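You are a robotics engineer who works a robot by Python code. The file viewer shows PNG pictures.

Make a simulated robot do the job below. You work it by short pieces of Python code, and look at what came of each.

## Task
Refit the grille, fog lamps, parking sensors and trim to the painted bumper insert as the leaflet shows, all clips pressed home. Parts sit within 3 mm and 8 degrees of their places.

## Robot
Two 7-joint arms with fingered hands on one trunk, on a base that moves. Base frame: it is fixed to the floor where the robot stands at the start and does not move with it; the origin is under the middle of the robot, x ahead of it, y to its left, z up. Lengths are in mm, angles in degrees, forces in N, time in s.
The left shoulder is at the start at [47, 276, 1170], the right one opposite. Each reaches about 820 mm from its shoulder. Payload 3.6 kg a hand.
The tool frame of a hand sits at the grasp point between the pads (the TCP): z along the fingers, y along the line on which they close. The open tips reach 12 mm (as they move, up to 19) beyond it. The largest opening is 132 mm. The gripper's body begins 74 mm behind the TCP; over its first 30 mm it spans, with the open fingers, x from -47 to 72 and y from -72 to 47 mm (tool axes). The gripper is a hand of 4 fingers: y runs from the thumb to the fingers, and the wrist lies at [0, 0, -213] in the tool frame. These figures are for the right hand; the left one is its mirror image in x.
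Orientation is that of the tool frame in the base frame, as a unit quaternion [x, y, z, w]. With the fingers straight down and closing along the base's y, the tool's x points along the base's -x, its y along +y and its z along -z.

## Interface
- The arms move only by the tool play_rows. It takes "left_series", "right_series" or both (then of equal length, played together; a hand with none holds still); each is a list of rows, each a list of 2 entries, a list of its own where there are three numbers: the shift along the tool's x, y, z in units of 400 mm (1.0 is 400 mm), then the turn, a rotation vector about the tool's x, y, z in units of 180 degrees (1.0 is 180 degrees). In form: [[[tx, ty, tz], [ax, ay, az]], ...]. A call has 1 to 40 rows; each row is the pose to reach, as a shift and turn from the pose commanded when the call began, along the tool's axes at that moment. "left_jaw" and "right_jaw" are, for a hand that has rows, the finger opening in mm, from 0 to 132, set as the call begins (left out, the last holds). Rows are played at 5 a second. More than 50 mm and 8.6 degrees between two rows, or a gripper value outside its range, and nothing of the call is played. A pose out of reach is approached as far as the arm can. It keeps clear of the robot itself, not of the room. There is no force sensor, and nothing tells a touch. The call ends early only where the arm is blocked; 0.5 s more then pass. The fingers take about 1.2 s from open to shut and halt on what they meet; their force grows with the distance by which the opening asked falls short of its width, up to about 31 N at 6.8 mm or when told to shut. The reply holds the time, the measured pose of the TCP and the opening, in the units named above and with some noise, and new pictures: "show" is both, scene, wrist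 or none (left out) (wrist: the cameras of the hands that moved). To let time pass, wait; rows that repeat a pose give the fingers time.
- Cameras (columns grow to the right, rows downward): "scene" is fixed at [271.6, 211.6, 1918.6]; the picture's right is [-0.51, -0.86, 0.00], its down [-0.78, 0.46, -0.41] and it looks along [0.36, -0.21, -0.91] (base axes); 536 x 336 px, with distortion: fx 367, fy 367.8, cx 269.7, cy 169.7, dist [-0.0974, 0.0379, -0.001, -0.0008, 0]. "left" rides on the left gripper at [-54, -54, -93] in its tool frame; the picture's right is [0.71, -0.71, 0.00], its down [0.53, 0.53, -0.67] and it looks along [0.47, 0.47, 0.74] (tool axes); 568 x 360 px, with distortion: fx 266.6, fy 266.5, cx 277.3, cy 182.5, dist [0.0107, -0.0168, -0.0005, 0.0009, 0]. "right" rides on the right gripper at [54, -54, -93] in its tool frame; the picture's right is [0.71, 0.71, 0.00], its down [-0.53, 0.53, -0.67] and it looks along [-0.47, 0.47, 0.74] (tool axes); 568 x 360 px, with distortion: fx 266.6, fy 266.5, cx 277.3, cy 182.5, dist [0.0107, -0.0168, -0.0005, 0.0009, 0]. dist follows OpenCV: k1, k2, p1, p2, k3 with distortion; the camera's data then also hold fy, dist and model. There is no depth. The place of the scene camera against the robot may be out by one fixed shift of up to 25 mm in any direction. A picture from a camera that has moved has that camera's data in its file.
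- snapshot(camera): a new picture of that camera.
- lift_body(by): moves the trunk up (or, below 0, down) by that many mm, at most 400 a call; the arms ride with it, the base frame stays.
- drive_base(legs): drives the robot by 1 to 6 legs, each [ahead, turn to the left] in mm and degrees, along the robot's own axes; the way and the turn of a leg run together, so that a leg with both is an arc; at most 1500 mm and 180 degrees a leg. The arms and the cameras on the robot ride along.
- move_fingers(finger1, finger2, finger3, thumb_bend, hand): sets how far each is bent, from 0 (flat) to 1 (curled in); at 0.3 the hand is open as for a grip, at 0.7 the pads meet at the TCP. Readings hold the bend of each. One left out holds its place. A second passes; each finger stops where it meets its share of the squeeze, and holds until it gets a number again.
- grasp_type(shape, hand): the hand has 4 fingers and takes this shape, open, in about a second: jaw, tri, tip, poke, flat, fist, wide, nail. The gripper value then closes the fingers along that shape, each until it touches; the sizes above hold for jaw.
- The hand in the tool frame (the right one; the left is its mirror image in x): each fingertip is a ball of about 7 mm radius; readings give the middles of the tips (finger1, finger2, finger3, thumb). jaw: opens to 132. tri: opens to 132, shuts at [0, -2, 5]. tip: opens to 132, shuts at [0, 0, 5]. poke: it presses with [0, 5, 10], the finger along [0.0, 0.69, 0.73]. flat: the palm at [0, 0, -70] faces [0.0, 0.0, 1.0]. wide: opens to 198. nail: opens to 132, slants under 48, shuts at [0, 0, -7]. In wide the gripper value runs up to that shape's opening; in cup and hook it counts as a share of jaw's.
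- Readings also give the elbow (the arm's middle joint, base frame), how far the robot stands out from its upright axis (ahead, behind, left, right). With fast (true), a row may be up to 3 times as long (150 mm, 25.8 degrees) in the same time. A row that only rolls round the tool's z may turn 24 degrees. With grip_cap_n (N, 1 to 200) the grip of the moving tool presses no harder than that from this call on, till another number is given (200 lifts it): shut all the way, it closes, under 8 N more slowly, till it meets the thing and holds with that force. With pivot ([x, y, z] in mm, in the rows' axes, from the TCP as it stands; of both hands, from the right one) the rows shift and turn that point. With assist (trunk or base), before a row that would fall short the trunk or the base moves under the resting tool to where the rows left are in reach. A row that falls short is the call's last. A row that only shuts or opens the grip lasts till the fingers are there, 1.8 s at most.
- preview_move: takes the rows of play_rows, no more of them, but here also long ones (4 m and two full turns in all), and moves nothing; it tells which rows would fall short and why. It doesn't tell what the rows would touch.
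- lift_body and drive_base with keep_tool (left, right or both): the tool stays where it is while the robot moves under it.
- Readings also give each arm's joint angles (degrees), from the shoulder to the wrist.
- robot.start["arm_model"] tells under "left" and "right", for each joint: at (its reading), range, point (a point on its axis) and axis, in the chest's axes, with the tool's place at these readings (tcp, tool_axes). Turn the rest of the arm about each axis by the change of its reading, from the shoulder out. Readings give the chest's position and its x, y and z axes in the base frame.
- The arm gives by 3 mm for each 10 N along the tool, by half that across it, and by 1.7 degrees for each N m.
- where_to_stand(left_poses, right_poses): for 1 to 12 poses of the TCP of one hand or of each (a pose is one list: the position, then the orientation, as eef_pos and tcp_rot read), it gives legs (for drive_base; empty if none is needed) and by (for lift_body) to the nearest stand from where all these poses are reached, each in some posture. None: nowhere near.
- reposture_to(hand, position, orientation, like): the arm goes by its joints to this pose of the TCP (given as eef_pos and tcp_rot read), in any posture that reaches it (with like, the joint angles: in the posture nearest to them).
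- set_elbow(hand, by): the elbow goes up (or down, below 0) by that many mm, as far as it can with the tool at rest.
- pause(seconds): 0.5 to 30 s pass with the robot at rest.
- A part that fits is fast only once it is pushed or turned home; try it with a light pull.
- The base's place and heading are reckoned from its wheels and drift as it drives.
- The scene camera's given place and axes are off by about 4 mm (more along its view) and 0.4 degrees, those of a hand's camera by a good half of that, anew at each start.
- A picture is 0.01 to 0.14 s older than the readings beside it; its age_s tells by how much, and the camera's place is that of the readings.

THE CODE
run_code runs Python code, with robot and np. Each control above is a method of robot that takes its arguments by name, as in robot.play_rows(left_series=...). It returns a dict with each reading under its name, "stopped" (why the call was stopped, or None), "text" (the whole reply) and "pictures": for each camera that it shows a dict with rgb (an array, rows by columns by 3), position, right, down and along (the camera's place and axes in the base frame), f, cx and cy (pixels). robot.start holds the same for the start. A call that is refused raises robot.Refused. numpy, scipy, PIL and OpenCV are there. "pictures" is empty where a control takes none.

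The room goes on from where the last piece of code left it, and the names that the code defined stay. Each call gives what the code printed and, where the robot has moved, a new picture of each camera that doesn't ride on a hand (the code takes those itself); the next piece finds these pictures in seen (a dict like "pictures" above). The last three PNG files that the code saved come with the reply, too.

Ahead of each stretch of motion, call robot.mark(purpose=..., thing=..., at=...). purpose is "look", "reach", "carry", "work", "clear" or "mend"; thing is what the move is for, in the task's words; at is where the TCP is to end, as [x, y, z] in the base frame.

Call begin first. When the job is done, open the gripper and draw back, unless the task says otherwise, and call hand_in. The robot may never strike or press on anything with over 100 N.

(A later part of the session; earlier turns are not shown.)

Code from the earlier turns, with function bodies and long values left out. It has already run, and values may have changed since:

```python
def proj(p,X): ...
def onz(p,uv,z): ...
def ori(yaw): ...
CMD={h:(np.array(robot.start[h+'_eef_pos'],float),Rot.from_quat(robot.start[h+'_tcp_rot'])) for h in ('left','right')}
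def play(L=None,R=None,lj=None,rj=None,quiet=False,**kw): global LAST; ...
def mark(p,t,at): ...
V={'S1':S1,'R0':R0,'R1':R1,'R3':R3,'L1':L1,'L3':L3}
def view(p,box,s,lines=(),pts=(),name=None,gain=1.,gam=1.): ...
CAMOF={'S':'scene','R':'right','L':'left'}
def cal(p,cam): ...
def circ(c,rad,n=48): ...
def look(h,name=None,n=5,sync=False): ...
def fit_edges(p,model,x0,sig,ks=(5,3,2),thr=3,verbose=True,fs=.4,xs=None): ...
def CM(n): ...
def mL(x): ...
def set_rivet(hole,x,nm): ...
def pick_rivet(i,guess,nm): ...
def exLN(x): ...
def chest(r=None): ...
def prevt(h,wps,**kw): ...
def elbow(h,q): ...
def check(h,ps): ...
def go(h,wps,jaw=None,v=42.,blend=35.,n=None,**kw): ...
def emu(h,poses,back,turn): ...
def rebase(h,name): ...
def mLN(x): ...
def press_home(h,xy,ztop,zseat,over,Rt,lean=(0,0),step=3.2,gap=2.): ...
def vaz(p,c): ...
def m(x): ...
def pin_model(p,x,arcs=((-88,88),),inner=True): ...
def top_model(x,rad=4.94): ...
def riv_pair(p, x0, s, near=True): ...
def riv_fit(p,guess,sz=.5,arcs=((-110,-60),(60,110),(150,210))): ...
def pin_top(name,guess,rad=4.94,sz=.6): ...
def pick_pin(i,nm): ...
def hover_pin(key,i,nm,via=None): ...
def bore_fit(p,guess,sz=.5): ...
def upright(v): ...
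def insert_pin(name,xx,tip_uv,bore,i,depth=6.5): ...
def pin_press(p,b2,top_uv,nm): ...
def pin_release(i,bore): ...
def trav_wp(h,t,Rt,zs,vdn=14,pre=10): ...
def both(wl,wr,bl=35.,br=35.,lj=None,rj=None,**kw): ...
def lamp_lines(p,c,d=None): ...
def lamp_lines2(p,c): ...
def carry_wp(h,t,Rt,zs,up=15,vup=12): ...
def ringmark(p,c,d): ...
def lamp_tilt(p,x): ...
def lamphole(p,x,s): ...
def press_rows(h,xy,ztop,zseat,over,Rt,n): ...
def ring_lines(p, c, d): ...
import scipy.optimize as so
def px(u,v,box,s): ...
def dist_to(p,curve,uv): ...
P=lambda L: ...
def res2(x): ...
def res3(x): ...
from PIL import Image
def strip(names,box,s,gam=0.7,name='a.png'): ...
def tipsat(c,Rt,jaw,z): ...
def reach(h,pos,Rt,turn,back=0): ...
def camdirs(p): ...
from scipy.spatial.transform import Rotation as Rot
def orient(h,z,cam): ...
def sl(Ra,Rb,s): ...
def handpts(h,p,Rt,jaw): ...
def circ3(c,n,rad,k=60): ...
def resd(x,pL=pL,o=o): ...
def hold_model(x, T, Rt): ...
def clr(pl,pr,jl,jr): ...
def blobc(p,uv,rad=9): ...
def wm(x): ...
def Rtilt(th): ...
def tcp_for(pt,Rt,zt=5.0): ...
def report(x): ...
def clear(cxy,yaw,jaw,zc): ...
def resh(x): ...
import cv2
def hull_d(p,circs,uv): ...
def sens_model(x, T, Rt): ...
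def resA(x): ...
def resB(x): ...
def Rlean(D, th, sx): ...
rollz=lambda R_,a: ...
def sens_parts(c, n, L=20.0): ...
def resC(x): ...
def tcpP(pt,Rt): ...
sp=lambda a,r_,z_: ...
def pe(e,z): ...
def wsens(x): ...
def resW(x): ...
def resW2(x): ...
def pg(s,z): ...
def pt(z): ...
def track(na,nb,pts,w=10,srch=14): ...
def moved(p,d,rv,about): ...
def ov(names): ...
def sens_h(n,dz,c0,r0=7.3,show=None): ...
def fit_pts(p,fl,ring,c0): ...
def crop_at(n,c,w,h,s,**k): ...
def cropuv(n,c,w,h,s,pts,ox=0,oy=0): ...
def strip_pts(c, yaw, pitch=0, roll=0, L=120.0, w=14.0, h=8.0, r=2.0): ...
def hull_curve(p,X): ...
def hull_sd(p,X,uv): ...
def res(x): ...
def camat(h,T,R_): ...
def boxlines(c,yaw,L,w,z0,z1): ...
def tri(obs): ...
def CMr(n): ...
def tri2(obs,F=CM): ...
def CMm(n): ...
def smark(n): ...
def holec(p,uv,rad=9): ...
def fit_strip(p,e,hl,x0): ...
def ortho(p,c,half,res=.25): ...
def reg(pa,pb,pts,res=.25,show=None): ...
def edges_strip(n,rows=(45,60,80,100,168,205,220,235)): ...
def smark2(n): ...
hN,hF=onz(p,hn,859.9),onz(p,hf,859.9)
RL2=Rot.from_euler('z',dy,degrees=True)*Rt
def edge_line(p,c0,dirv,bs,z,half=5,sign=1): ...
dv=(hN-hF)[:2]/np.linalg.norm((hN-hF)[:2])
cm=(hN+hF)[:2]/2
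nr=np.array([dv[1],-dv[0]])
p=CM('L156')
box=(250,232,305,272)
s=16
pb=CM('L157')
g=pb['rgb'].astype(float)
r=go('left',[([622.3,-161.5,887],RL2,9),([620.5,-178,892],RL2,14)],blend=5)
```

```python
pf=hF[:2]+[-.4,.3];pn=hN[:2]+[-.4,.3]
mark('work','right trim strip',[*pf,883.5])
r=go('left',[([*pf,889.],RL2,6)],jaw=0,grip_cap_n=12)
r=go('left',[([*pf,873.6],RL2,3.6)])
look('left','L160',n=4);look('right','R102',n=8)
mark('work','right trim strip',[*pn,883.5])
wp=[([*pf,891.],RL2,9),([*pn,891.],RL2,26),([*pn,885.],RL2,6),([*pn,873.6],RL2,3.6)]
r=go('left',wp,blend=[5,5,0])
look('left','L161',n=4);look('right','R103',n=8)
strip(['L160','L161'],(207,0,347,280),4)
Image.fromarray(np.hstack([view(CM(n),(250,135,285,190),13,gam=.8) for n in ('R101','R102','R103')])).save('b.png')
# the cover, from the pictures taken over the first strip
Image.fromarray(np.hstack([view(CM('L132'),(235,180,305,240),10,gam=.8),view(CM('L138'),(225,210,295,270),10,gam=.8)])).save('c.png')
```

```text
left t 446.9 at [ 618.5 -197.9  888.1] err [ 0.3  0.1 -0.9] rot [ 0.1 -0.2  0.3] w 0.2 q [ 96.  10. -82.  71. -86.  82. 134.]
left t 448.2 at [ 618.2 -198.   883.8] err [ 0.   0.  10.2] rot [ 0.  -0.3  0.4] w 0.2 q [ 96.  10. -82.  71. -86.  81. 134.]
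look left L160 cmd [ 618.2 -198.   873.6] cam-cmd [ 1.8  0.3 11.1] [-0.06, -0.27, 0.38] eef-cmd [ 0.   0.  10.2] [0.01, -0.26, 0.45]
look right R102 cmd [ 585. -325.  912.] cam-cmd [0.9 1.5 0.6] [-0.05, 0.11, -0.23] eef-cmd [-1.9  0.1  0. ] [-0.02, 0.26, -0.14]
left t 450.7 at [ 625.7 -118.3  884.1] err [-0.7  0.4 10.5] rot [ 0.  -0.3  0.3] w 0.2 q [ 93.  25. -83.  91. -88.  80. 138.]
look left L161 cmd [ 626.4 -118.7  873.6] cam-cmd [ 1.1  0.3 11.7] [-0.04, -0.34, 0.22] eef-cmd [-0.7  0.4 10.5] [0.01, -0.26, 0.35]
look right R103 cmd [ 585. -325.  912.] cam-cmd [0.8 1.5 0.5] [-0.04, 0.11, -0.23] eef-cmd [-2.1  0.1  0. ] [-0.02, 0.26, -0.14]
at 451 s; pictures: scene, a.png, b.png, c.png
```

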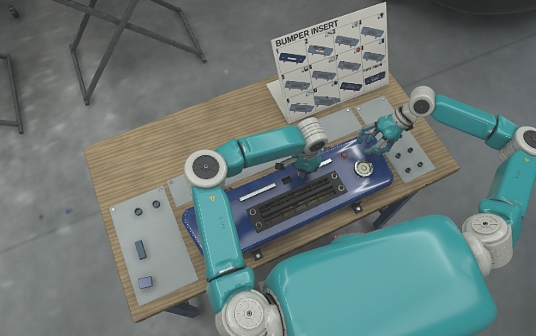

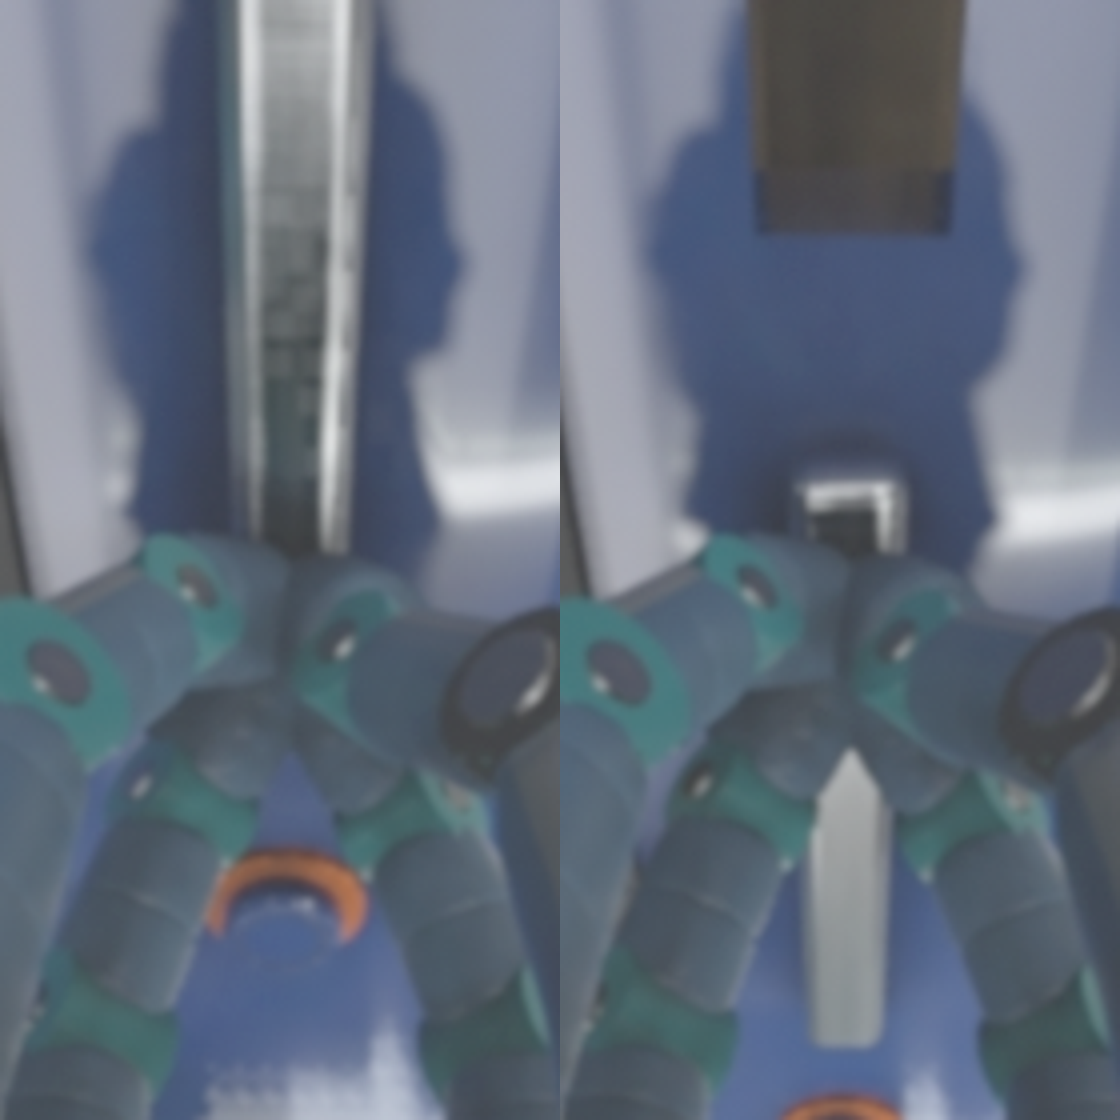

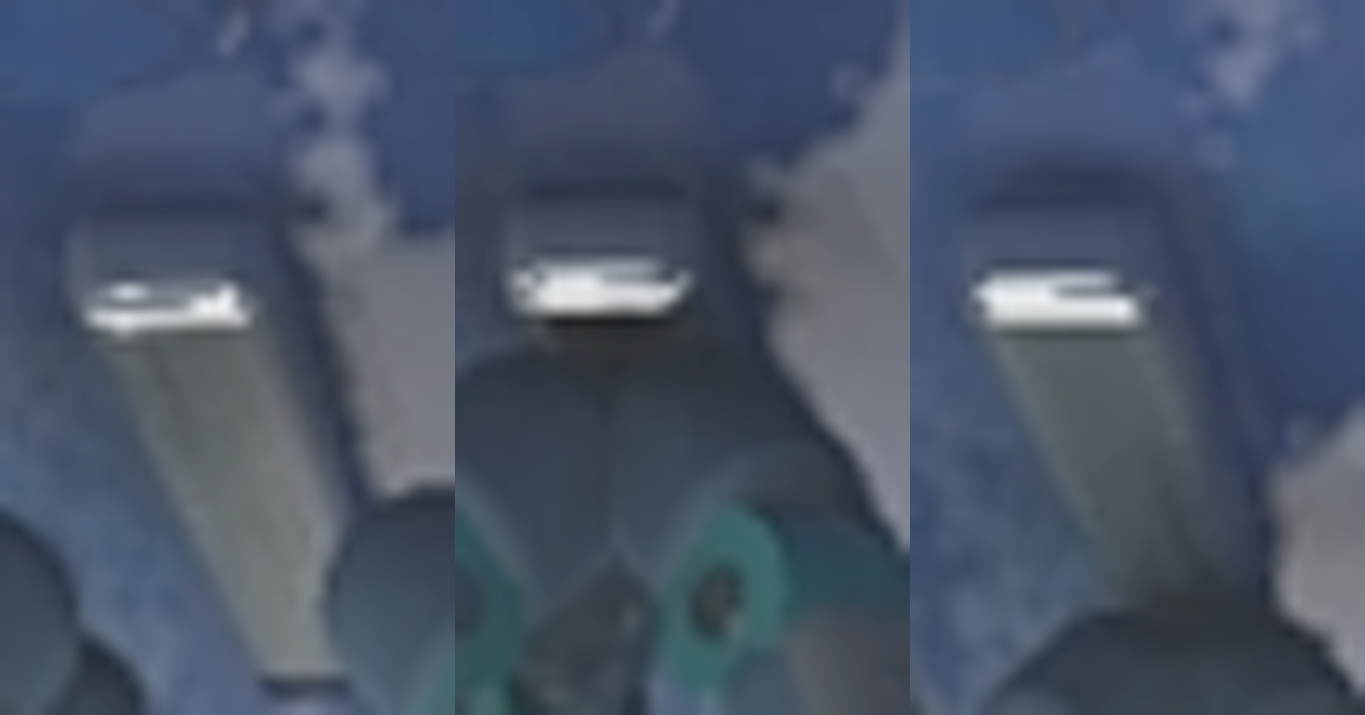

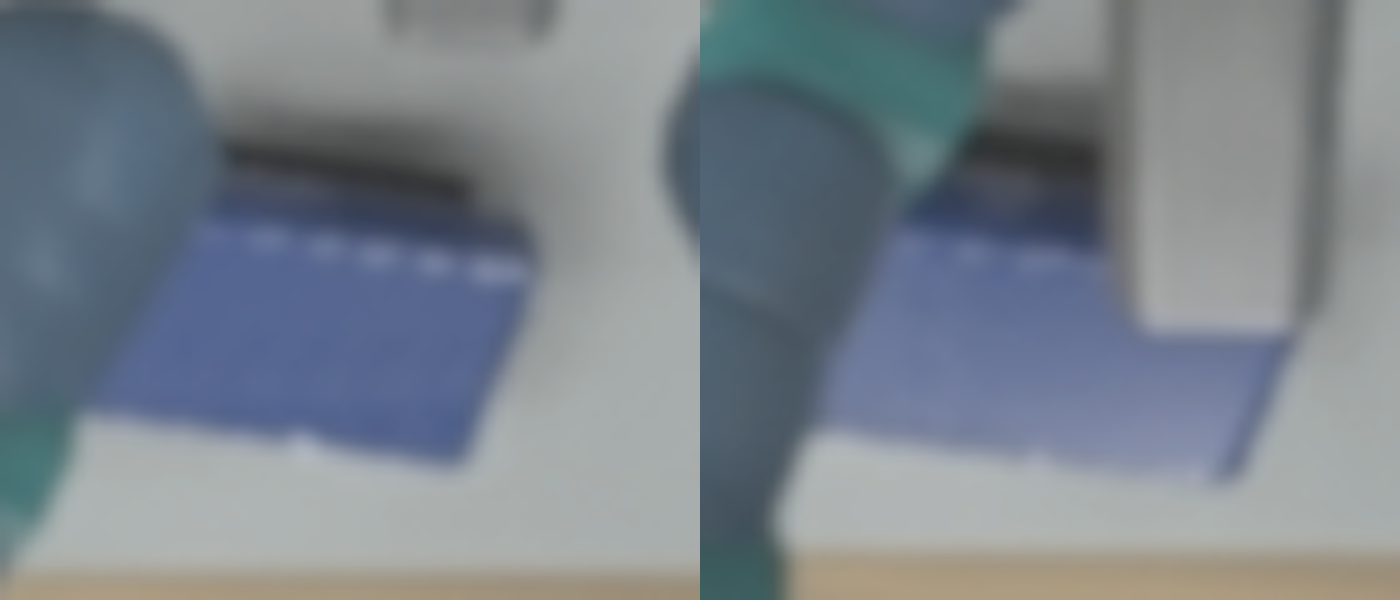

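```python
cc=np.array([582,451,815.])
out=[]
for k,p in V.items():
    if 'cmd' not in p or 'hand' not in p: continue
    try: q=CM(k)
    except Exception: continue
    uv=proj(q,cc);d=cc-q['position']
    if 0<uv[0]<568 and 0<uv[1]<300 and np.linalg.norm(d)<330: out.append((k,int(np.linalg.norm(d)),np.round(uv).astype(int).tolist()))
print(out)
p=CM('L132');box=(235,180,305,240);s=10
print('plug bottom',np.round(onz(p,P([(225,143),(470,182)]),802.5),1).tolist())
for z in (814,818,822): print(z,np.round(onz(p,P([(535,270),(465,465),(80,412),(210,232)]),z),1).tolist())
sc=cal(V['S3'],'scene') if 'scene' in CAMOF.values() else V['S3']
box=(95,200,195,310);s=7
for z in (818,): 
    Q=onz(sc,P([(303,547),(398,531),(406,603),(315,623)]),z);print(np.round(Q,1).tolist(),np.round(np.linalg.norm(Q-np.roll(Q,1,0),axis=1),1),Q.mean(0))
Image.fromarray(np.vstack([np.hstack([crop_at(n,cc,50,40,7,gam=.8) for n in ks_]) for ks_ in (('L102','L133'),('L136','L135'))])).save('a.png')
```

```text
[('L102', 325, [13, 248]), ('L130', 323, [70, 167]), ('L131', 242, [263, 214]), ('L132', 242, [263, 214]), ('L133', 215, [257, 253]), ('L134', 209, [257, 268]), ('L135', 222, [259, 243]), ('L136', 209, [257, 269]), ('L137', 211, [258, 263]), ('L138', 220, [259, 245])]
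plug bottom [[596.0, 455.0, 802.5], [588.8, 433.3, 802.5]]
814 [[588.8, 427.7, 814.0], [562.4, 436.3, 814.0], [573.7, 471.3, 814.0], [596.5, 455.5, 814.0]]
818 [[593.1, 427.5, 818.0], [567.4, 435.9, 818.0], [578.4, 470.1, 818.0], [600.6, 454.6, 818.0]]
822 [[597.4, 427.3, 822.0], [572.3, 435.5, 822.0], [583.0, 468.8, 822.0], [604.7, 453.7, 822.0]]
[[604.4, 465.3, 818.0], [590.5, 427.6, 818.0], [561.9, 436.7, 818.0], [573.4, 473.1, 818.0]] [32.  40.1 30.  38.2] [582.5 450.7 818. ]
at 451 s; pictures: a.png
```

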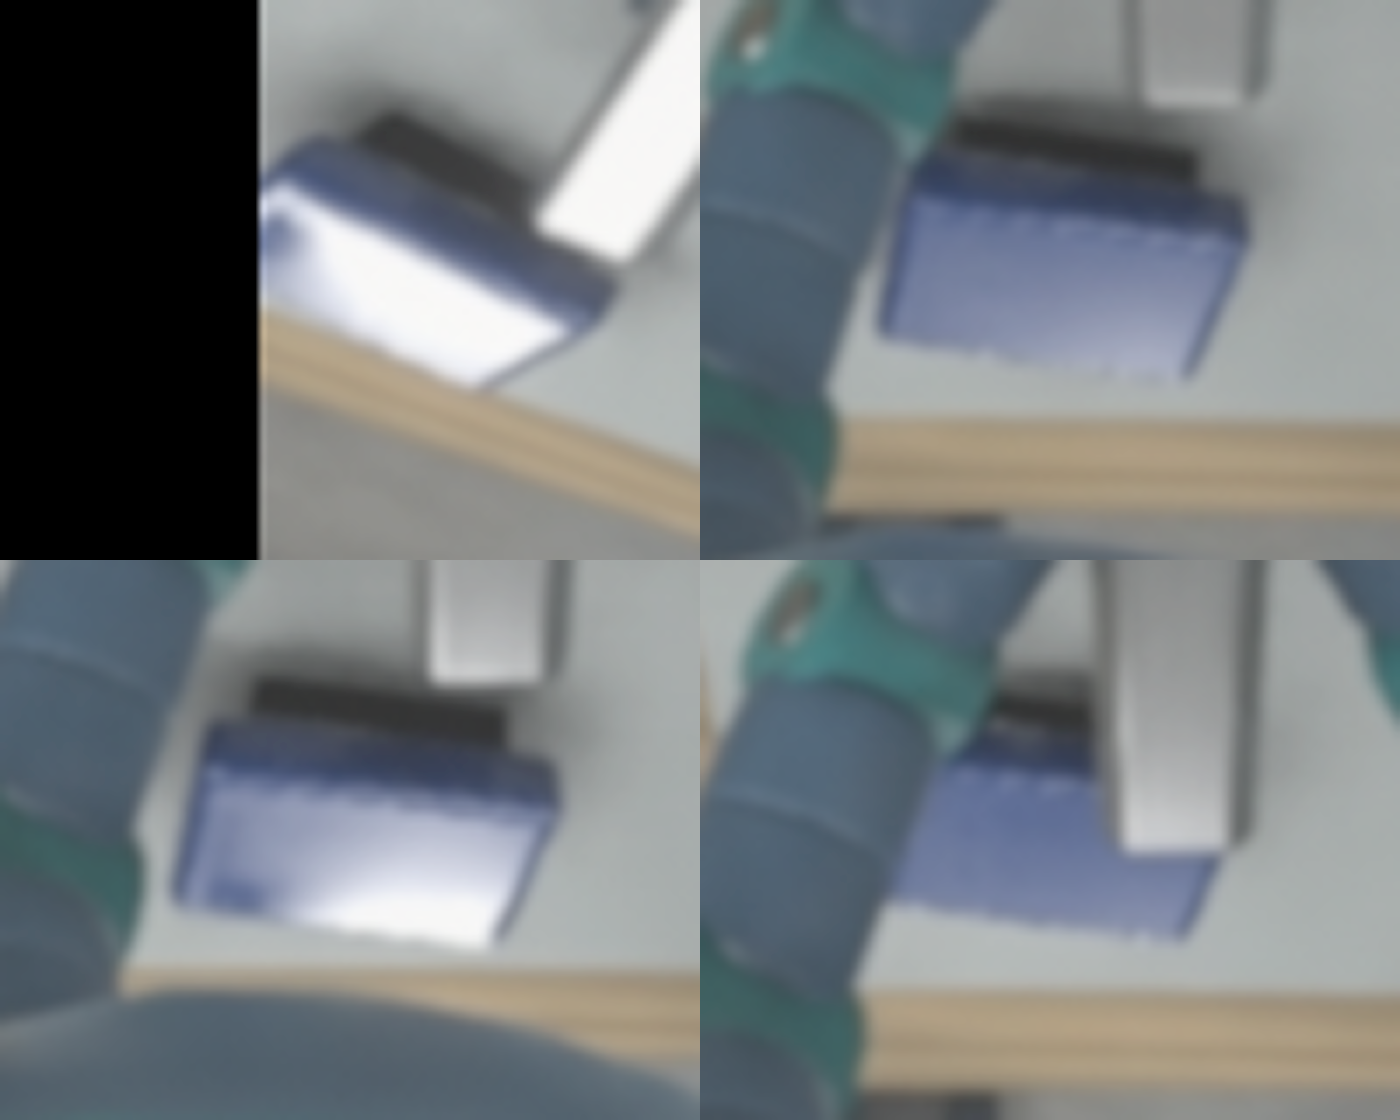

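```python
def cover_pts(x):
    # x: cx,cy,z_underside,yaw(long axis),L,w,h,pl,pw,ph
    c=np.array([x[0],x[1],x[2]+x[6]])
    plate=strip_pts(c,x[3],L=x[4],w=x[5],h=x[6],r=1.8)
    R_=Rot.from_euler('z',x[3],degrees=True)
    plug=np.array([x[0],x[1],x[2]])+R_.apply([[sx*x[7]/2,sy*x[8]/2,z] for sx in(-1,1) for sy in(-1,1) for z in(0,-x[9])])
    return plate,plug
obs=[]
obs.append(('L136',cropuv('L136',cc,50,40,7,[(207,735),(380,738),(540,762),(561,800),(530,875),(500,940),(340,927),(178,900),(188,820)],0,560),cropuv('L136',cc,50,40,7,[(256,682),(380,693),(503,707),(252,705),(507,730)],0,560)))
obs.append(('L133',cropuv('L133',cc,50,40,7,[(930,155),(1080,178),(1235,200),(1249,235),(1220,310),(1190,378),(1030,360),(880,335),(895,250)],700,0),cropuv('L133',cc,50,40,7,[(965,122),(1080,135),(1193,152),(1198,175)],700,0)))
box=(235,180,305,240);s=10
obs.append(('L132',P([(300,190),(510,218),(537,265),(505,360),(465,465),(280,440),(100,415)]),P([(230,145),(350,162),(465,180)])))
def res(x):
    plate,plug=cover_pts(x);r_=[]
    for n,a,b in obs:
        p=CMm(n);r_+=[hull_sd(p,plate,a),hull_sd(p,plug,b)]
    return np.r_[np.concatenate(r_),(x[7]-28)*3,(x[8]-20)*3,(x[2]-x[9]-803.5)*.5]
o=so.least_squares(res,[582,450,812,72,38,30,7,28,20,9]);print(np.round(o.x,1).tolist(),np.round(np.abs(o.fun).max(),1))
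XC=o.x
plate,plug=cover_pts(XC);ims=[]
for n in('L136','L133'):
    p=CMm(n);uv=proj(p,cc);u0,v0=int(uv[0]),int(uv[1]);ims.append(view(p,(u0-50,v0-40,u0+50,v0+40),7,[hull_curve(p,plate),(hull_curve(p,plug),1)],gam=.8))
Image.fromarray(np.hstack(ims)).save('a.png')
```

```text
[580.5, 450.2, 809.3, 72.6, 37.5, 28.7, 7.2, 28.0, 20.0, 7.7] 1.0
at 451 s; pictures: a.png
```

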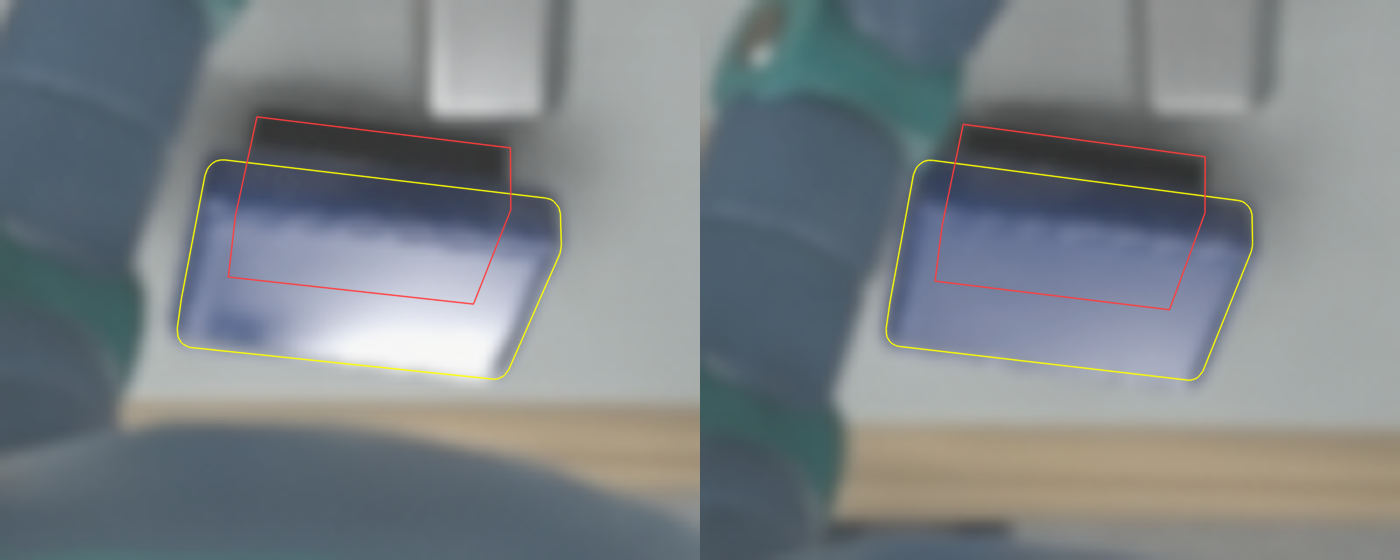

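```python
RC=ori(72.6);TC=np.array([582.,450.,850.])
mark('reach','tow cover',[582,450,821])
r=go('left',[([*pn,890.],RL2,9)],quiet=True)
wp=[([*(pn+[1,12]),915.],RL2,26),([586,400,915],sl(RL2,RC,.93),46),([582,450,885],RC,36),(TC,RC,18)]
print(prevt('left',wp))
r=go('left',wp,blend=[14,30,16],jaw=56,grip_cap_n=9)
look('left','L162',n=8)
p=CM('L162');XC1=XC.copy();XC1[:3]=[582,450,810.2]
plate,plug=cover_pts(XC1)
box=(207,60,347,200);s=7
view(p,box,s,[hull_curve(p,plate)],name='a.png',gam=.8)
```

```text
every row is in reach
left t 455.5 at [581.8 451.1 849.2] err [-0.2  1.1 -0.8] rot [-0.2  0.1 -0. ] w 55.5 q [  68.  122. -100.  125.  -86.   53.   11.]
look left L162 cmd [582. 450. 850.] cam-cmd [-0.5  0.1  0.5] [-0.11, 0.22, -0.01] eef-cmd [-0.2  1.1 -0.8] [-0.23, 0.12, -0.01]
at 456 s; pictures: scene, a.png
```

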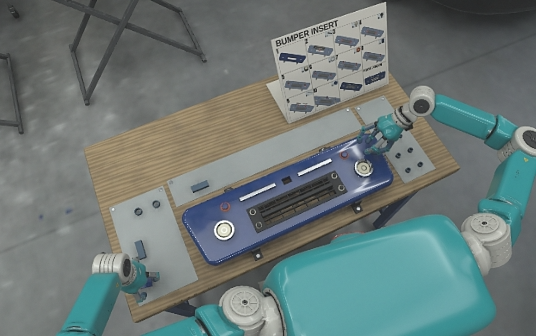

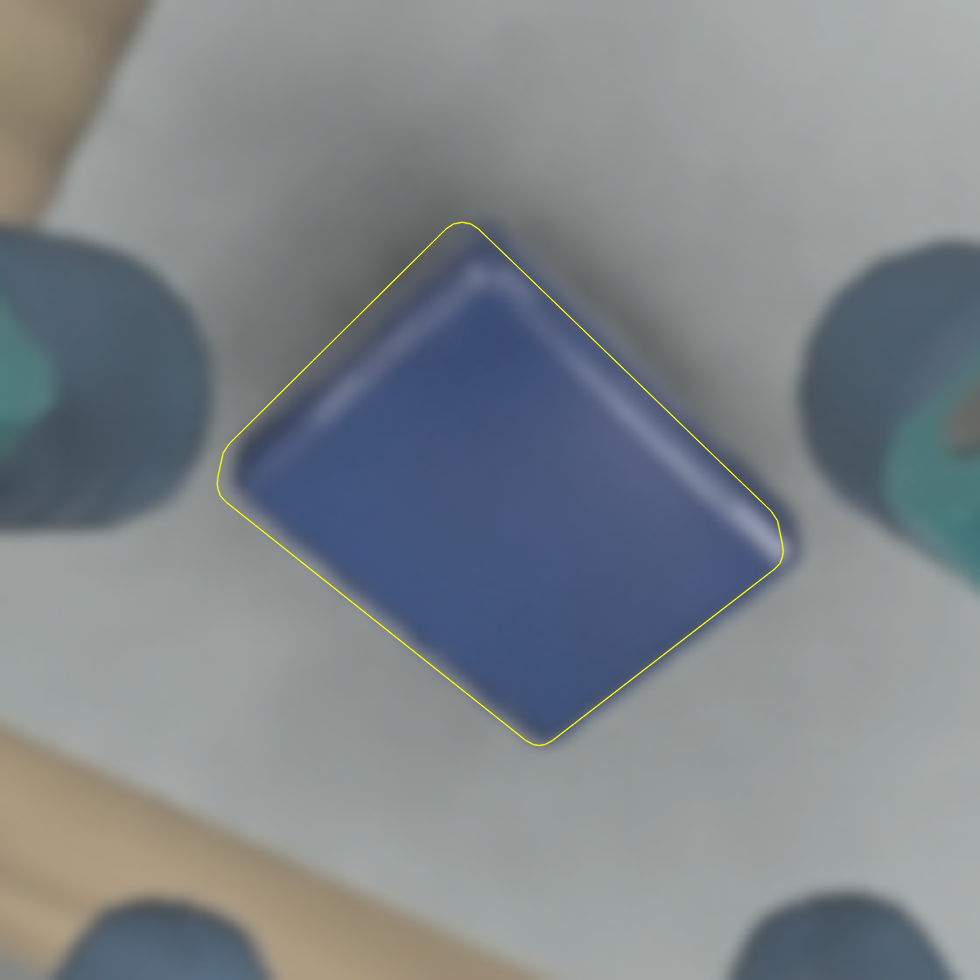

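```python
box=(207,60,347,200);s=7
e162=P([(231,470),(300,548),(420,645),(500,712),(545,748),(620,697),(720,620),(797,545),(740,458),(640,360),(540,260),(487,218),(400,292),(310,380)])
def res(x):
    plate,plug=cover_pts(x[:10]);r_=[hull_sd(CM('L162'),plate,e162)]
    for n,a,b in obs:
        p=CMm(n);sh=np.array([x[10],x[11],0]);r_+=[hull_sd(p,plate+sh,a)*.7,hull_sd(p,plug+sh,b)*.7]
    return np.r_[np.concatenate(r_),(x[7]-28)*3,(x[8]-20)*3,(x[2]-x[9]-803)*.5,x[10]*.7,x[11]*.7]
o=so.least_squares(res,[582,450,812,72,38,30,7,28,20,9,0,0]);print(np.round(o.x,2).tolist(),np.round(o.fun[:14],1))
XC=o.x[:10]
plate,plug=cover_pts(XC);p=CM('L162')
view(p,box,s,[hull_curve(p,plate)],name='a.png',gam=.8)
```

```text
[582.79, 449.0, 810.55, 71.97, 37.24, 29.35, 6.85, 27.97, 19.98, 7.87, -0.74, 0.97] [ 0.2 -0.2 -0.2 -0.   0.5  0.3  0.1 -0.4  0.3  0.2  0.2  0.   0.  -0.1]
at 456 s; pictures: a.png
```

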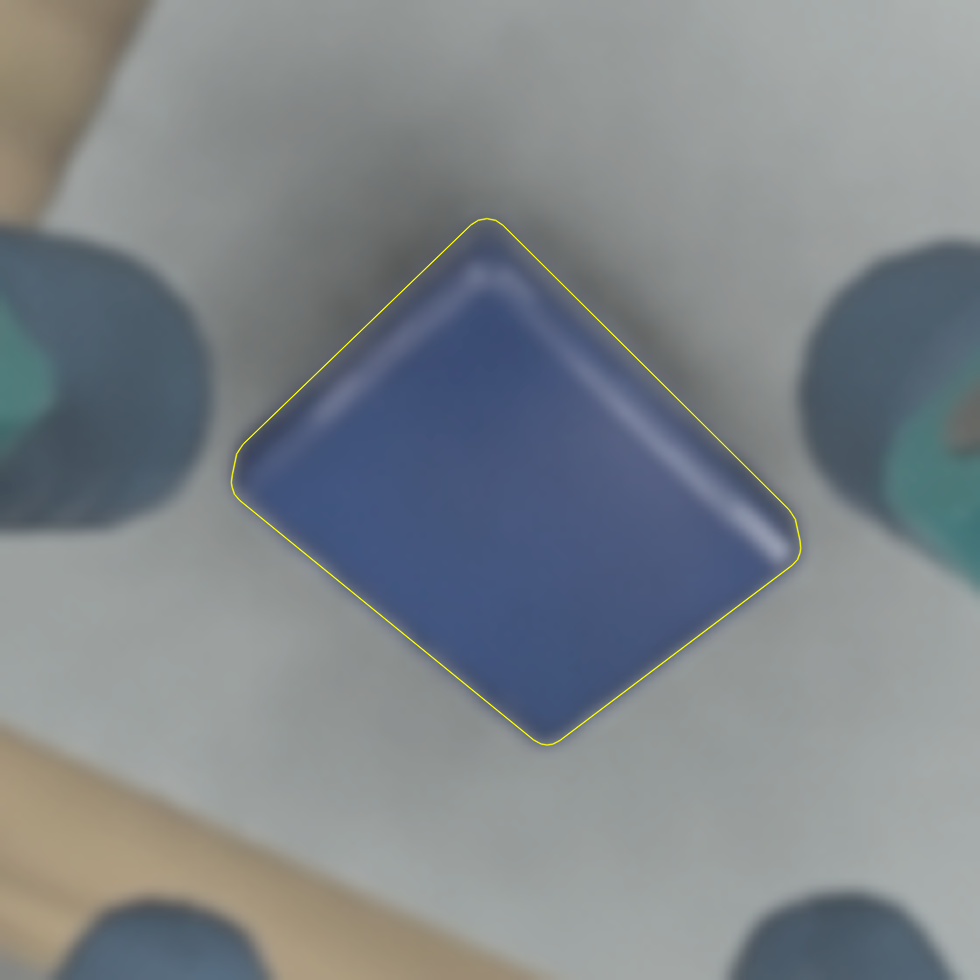

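```python
RC=ori(72.0)
mark('reach','tow cover',[582.6,448.9,822])
r=go('left',[([582.6,448.9,832],RC,9),([582.6,448.9,822.5],RC,5)],blend=2)
look('left','L163',n=8)
p=CM('L163');box=(207,80,347,220);s=7
view(p,box,s,[hull_curve(p,plate)],name='a.png',gam=.8)
```

```text
left t 456.8 at [580.9 449.1 821.1] err [-1.7  0.2 -1.4] rot [-0.3  0.1  0. ] w 55.5 q [  65.  118. -103.  124.  -89.   48.   13.]
look left L163 cmd [582.6 448.9 822.5] cam-cmd [ 0.  -0.9  0. ] [-0.26, 0.16, 0.06] eef-cmd [-1.7  0.2 -1.4] [-0.32, 0.05, 0.02]
at 457 s; pictures: scene, a.png
```

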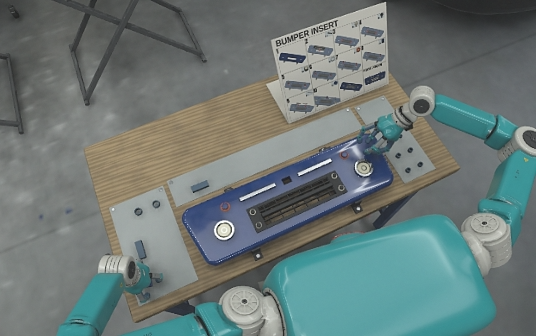

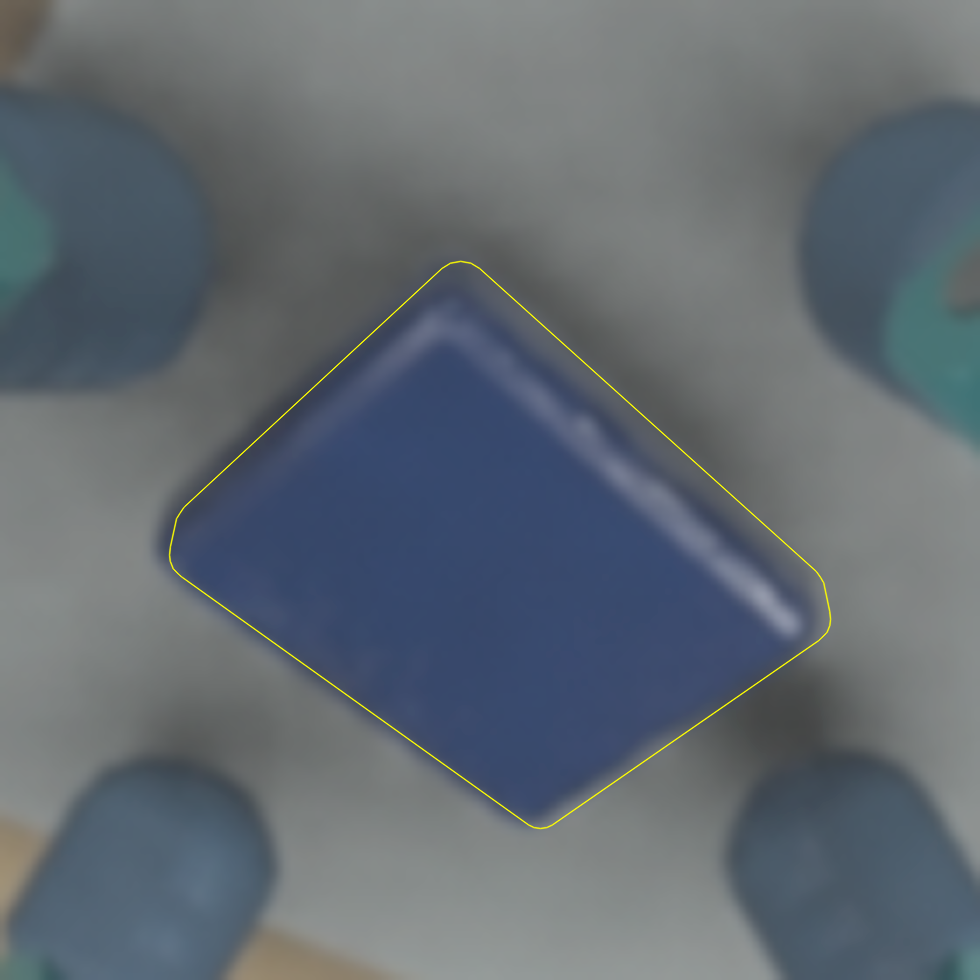

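```python
rt,al=camdirs(p);g=np.r_[np.array([582.6,448.9])-0.9*rt,821.2]
r=play(L=[(g,RC)],lj=24,grip_cap_n=9)
print(r['left_fingertips'])
look('left','L164',n=6)
mark('carry','tow cover',g+[0,0,18])
r=go('left',[(g+[0,0,18],RC,7)])
print(r['left_fingertips'])
look('left','L165',n=6)
strip(['L164','L165'],(207,80,347,220),5,gam=.8)
```

```text
left t 457.5 at [581.1 449.  820.5] err [-1.1 -0.7 -0.7] rot [-0.3 -0.   0. ] w 30.6 q [  65.  118. -103.  124.  -89.   48.   13.]
[[-24.8, -0.6, 5.6], [0.1, 21.3, 6.1], [23.8, -0.1, 7.2], [0.4, -21.4, 6.7]]
look left L164 cmd [582.2 449.7 821.2] cam-cmd [0.8 1.1 0.2] [-0.12, 0.09, 0.09] eef-cmd [-1.1 -0.7 -0.7] [-0.25, -0.04, 0.02]
left t 458.7 at [582.3 450.1 838.8] err [ 0.1  0.4 -0.4] rot [-0.1  0.2  0.2] w 31.5 q [  66.  120. -101.  124.  -87.   51.   11.]
[[-23.3, 0.4, 5.0], [-0.8, 19.0, 4.1], [22.4, -0.6, 5.3], [-0.7, -20.5, 4.2]]
look left L165 cmd [582.2 449.7 839.2] cam-cmd [1.3 0.3 1.7] [-0.22, 0.14, 0.3] eef-cmd [ 0.1  0.4 -0.4] [-0.13, 0.19, 0.18]
at 459 s; pictures: scene, a.png
```

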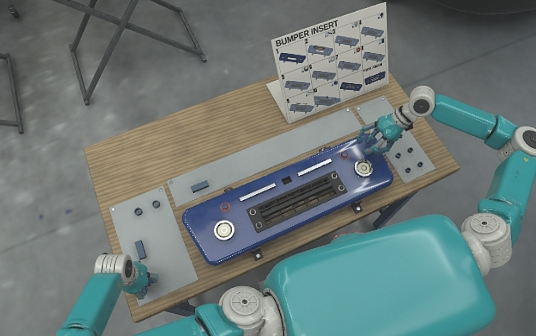

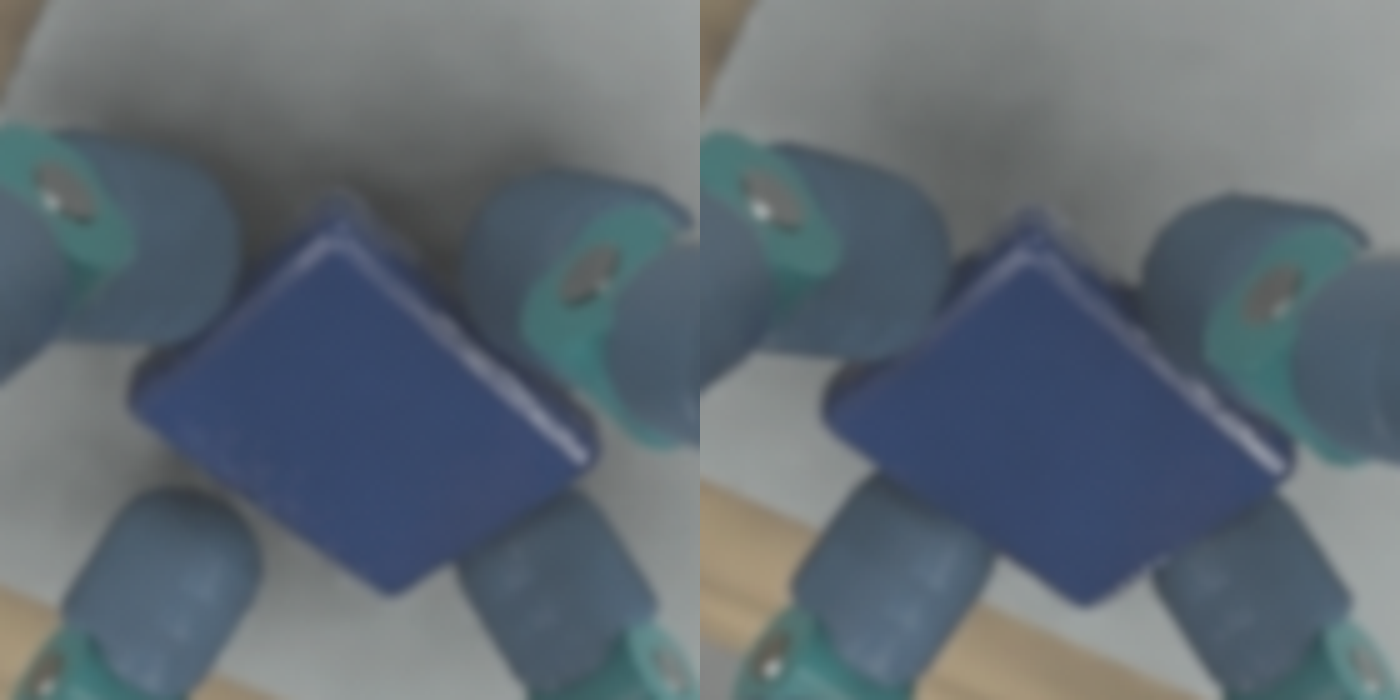

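```python
RC1=ori(84.05);TH=np.array([632.9,-61.5,922.])
wp=[([582.5,447,890],RC,24),([590,380,922],sl(RC,RC1,.15),36),(TH,RC1,38)]
mark('carry','tow cover',TH)
r=go('left',wp,blend=[25,35])
print(r['left_fingertips'])
look('left','L166',n=8);look('right','R104',n=8)
p=CM('L166');box=(207,60,347,220);s=6
def rect(c,yaw,L,w,z): return boxlines(c,yaw,L,w,z,z)[0]
view(p,box,s,[(proj(p,rect(TH,84.05,28.5,20.4,859.9)),1)],name='a.png',gam=.7)
view(CM('R104'),(240,170,310,250),12,name='b.png',gam=.8)
```

```text
left t 462.5 at [632.7 -60.6 921.7] err [-0.2  0.9 -0.3] rot [ 0.1 -0.1 -0.4] w 31.2 q [ 94.  36. -81. 102. -85.  82.  93.]
[[-23.3, 0.4, 5.0], [-0.8, 19.0, 4.1], [22.4, -0.6, 5.3], [-0.7, -20.5, 4.2]]
look left L166 cmd [632.9 -61.5 922. ] cam-cmd [0.7 0.6 1.2] [0.14, -0.04, -0.27] eef-cmd [-0.2  0.9 -0.3] [0.08, -0.09, -0.37]
look right R104 cmd [ 585. -325.  912.] cam-cmd [1.1 0.4 0.4] [0.09, 0.27, -0.3] eef-cmd [ 0.6  0.  -0.2] [-0.03, 0.31, -0.28]
at 463 s; pictures: scene, a.png, b.png
```

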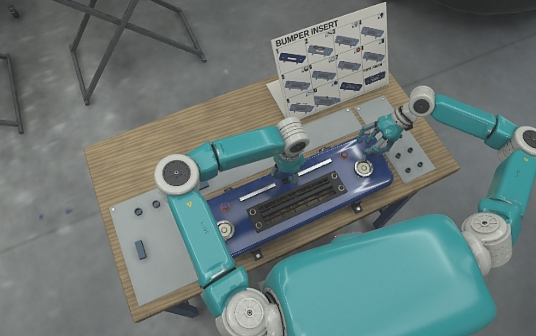

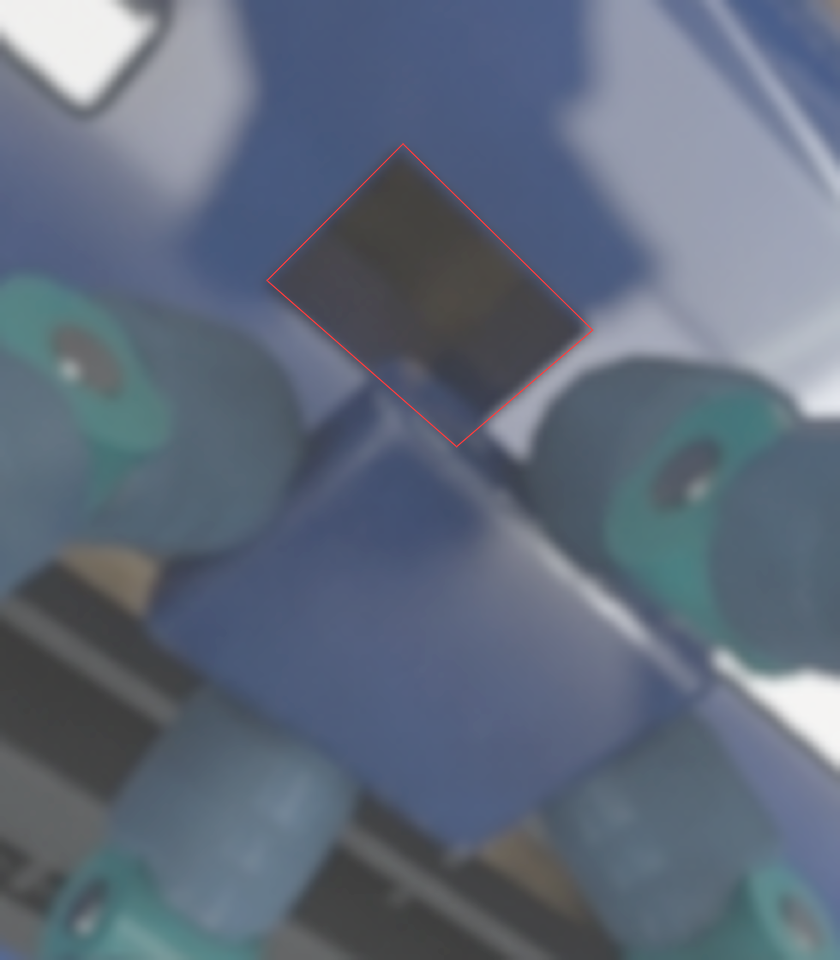

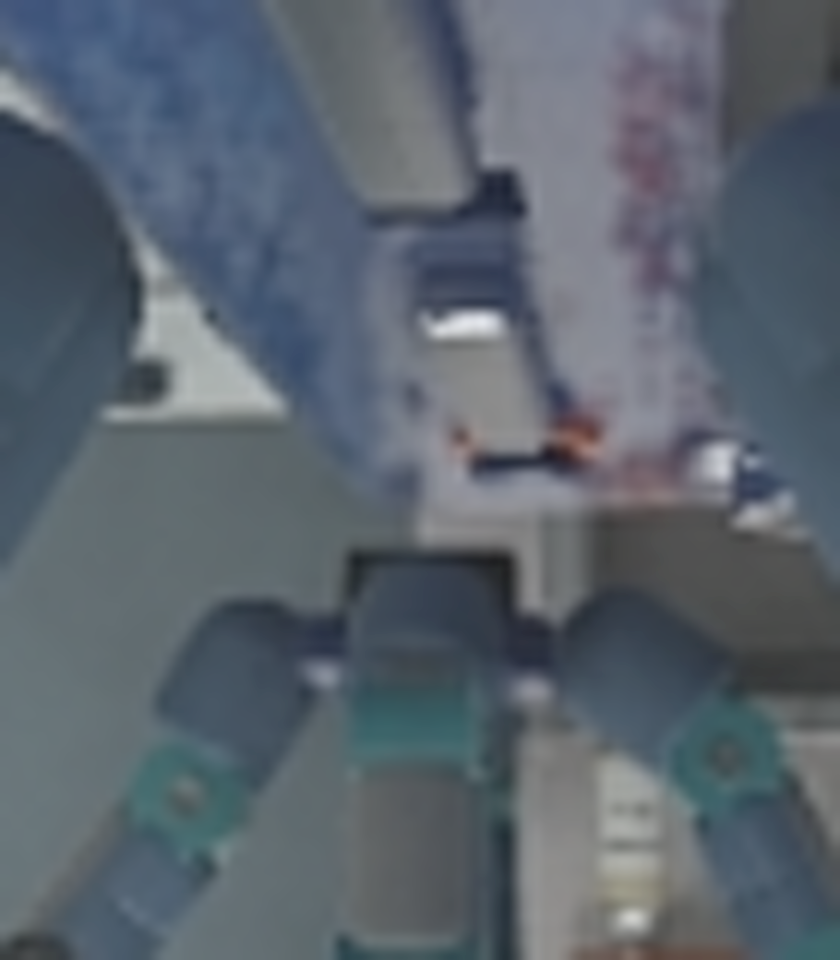

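```python
p=CM('L166');T,Rt=CMD['left']
box=(207,60,347,220);s=6
Image.fromarray(np.hstack([view(CM(n),(227,110,332,210),7,gam=.9,gain=1.5) for n in('L165','L166')])).save('b.png')
def hole_model(x):
    q=rect(x[:2],x[2],x[3],x[4],859.9)
    return [np.linspace(q[i],q[i+1],22)[3:-3] for i in range(4)]
ms=hole_model([632.9,-61.5,84.05,28.5,20.4])
keep=[]
for l in ms:
    uv=proj(p,l);keep.append(~((uv[:,1]>118)&(uv[:,0]>262)&(uv[:,0]<291)))
mod=lambda x:[l[k] for l,k in zip(hole_model(x),keep) if k.sum()>2]
xh,cv_,pts=fit_edges(p,mod,[632.9,-61.5,84.05,28.5,20.4],[2,2,1,2,2],ks=(3,2),thr=2)
view(p,(240,75,315,140),12,[(c,1) for c in cv_],pts=pts,name='a.png',gam=.8)
```

```text
fit [632.47, -61.49, 84.28, 28.45, 20.48] n 48 med 0.02
at 463 s; pictures: b.png, a.png
```

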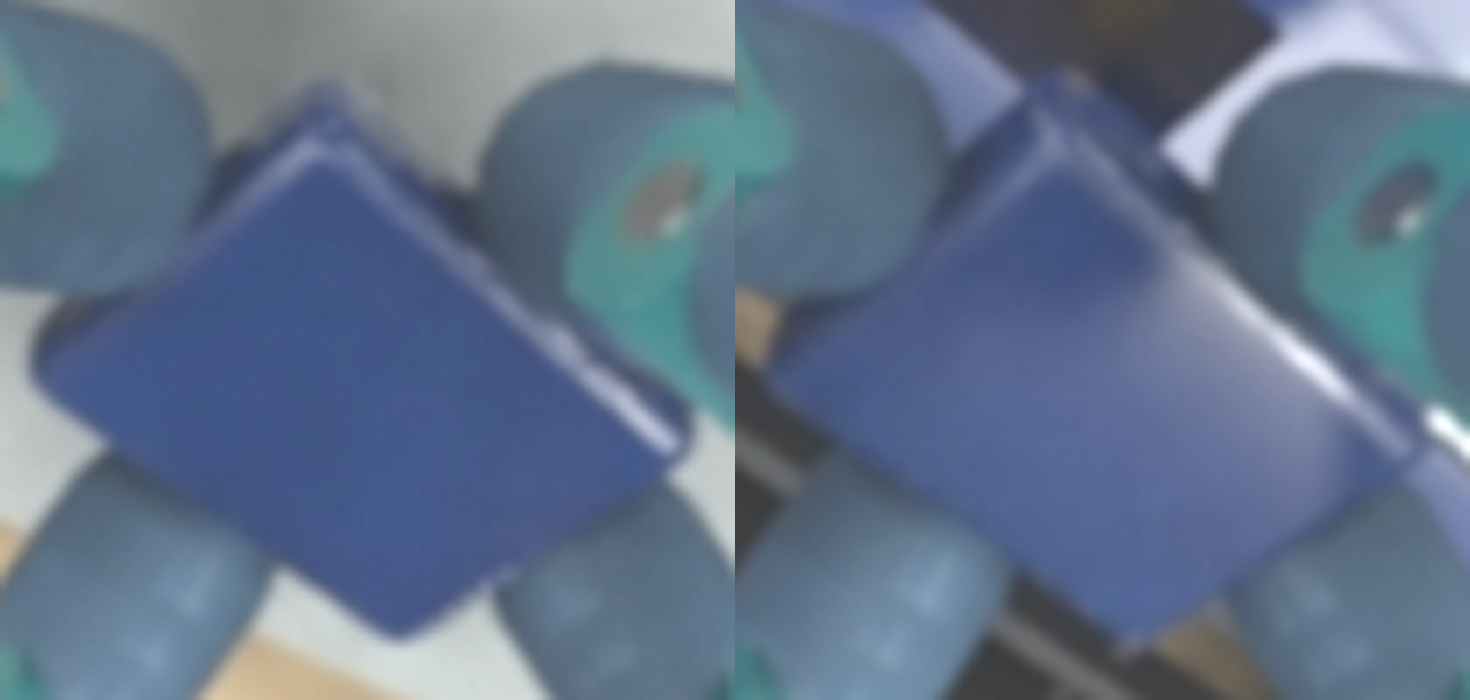

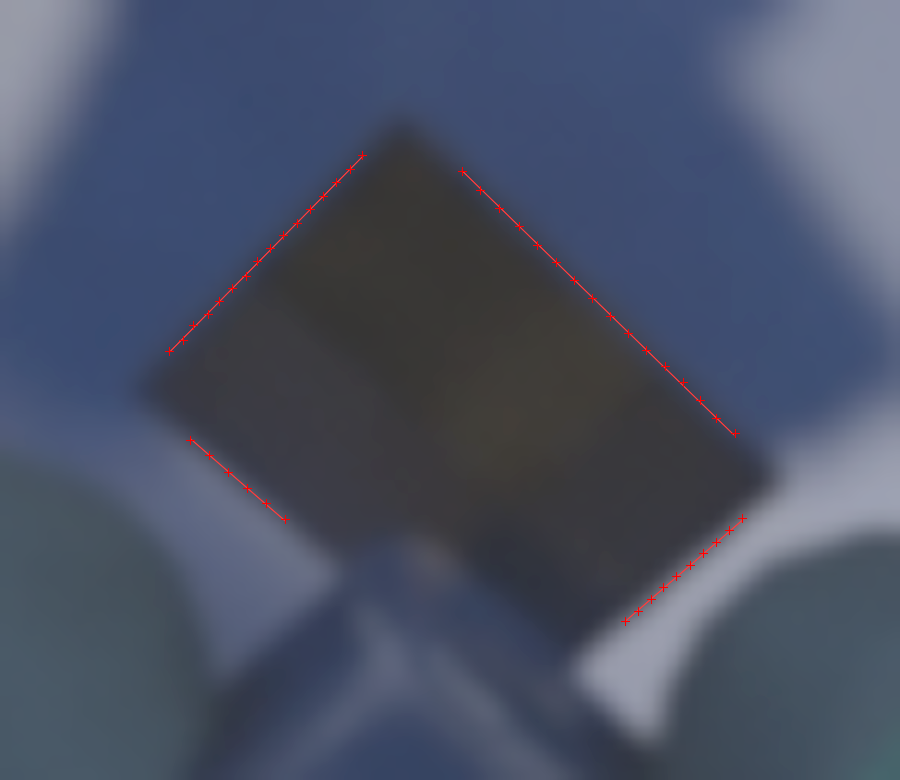

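```python
box=(227,110,332,210);s=7
ec=P([(325,70),(285,98),(255,130),(60,305),(30,355),(45,392),(85,425),(160,478),(230,528),(290,570),(350,616),(400,641),(450,616),(490,585),(560,540),(630,495),(678,466),(693,425),(355,95),(420,160)])
p=CM('L166');T,Rt=CMD['left'];q=CM('R104')
box=(240,170,310,250);s=12
er=P([(352,551),(430,551),(510,552),(348,580),(515,590)])
def cover3(x):
    R_=Rot.from_euler('ZYX',x[3:6],degrees=True);c=np.array(x[:3])
    plate=c+R_.apply(strip_pts([0,0,6.85],0,L=37.24,w=29.35,h=6.85,r=1.8))
    plug=c+R_.apply([[sx*14,sy*10,z] for sx in(-1,1) for sy in(-1,1) for z in(0,-7.8)])
    return plate,plug,R_
for wt in (.3,.1):
    def res(x):
        plate,plug,_=cover3(x)
        return np.r_[hull_sd(p,plate,ec),x[4]*wt,x[5]*wt]
    o=so.least_squares(res,[T[0],T[1],T[2]-9,84,0,0]);x=o.x
    plate,plug,R_=cover3(x);pb_=x[:3]+R_.apply([0,0,-7.8])
    print(np.round(x,2).tolist(),'plug bottom rel',np.round(pb_-T,2).tolist(),np.round(o.fun,1))
Image.fromarray(np.hstack([view(CM(n),(227,110,332,210),7,[hull_curve(p,plate)],gam=.9,gain=1.5) for n in('L165','L166')])).save('a.png')
view(q,(255,175,300,235),16,[hull_curve(q,plate),(hull_curve(q,plug),1),(proj(q,rect(xh[:2],xh[2],28.5,20.4,859.9)),2)],name='b.png',gam=.8)
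```

```text
[632.73, -61.76, 912.3, 83.63, 0.33, -0.38] plug bottom rel [-0.13, -0.31, -17.5] [ 0.9  0.2 -0.3 -0.3 -0.2 -0.2  0.3  0.1  0.1 -0.1  0.2 -0.4  0.2 -0.4 -0.1  0.1  0.4  0.1 -0.1 -0.7  0.1 -0.1]
[632.72, -61.76, 912.29, 83.65, 0.39, -0.45] plug bottom rel [-0.12, -0.32, -17.51] [ 0.9  0.2 -0.3 -0.3 -0.2 -0.2  0.3  0.1  0.1 -0.1  0.2 -0.4  0.2 -0.4 -0.2  0.   0.4  0.1 -0.  -0.7  0.  -0. ]
at 463 s; pictures: a.png, b.png
```

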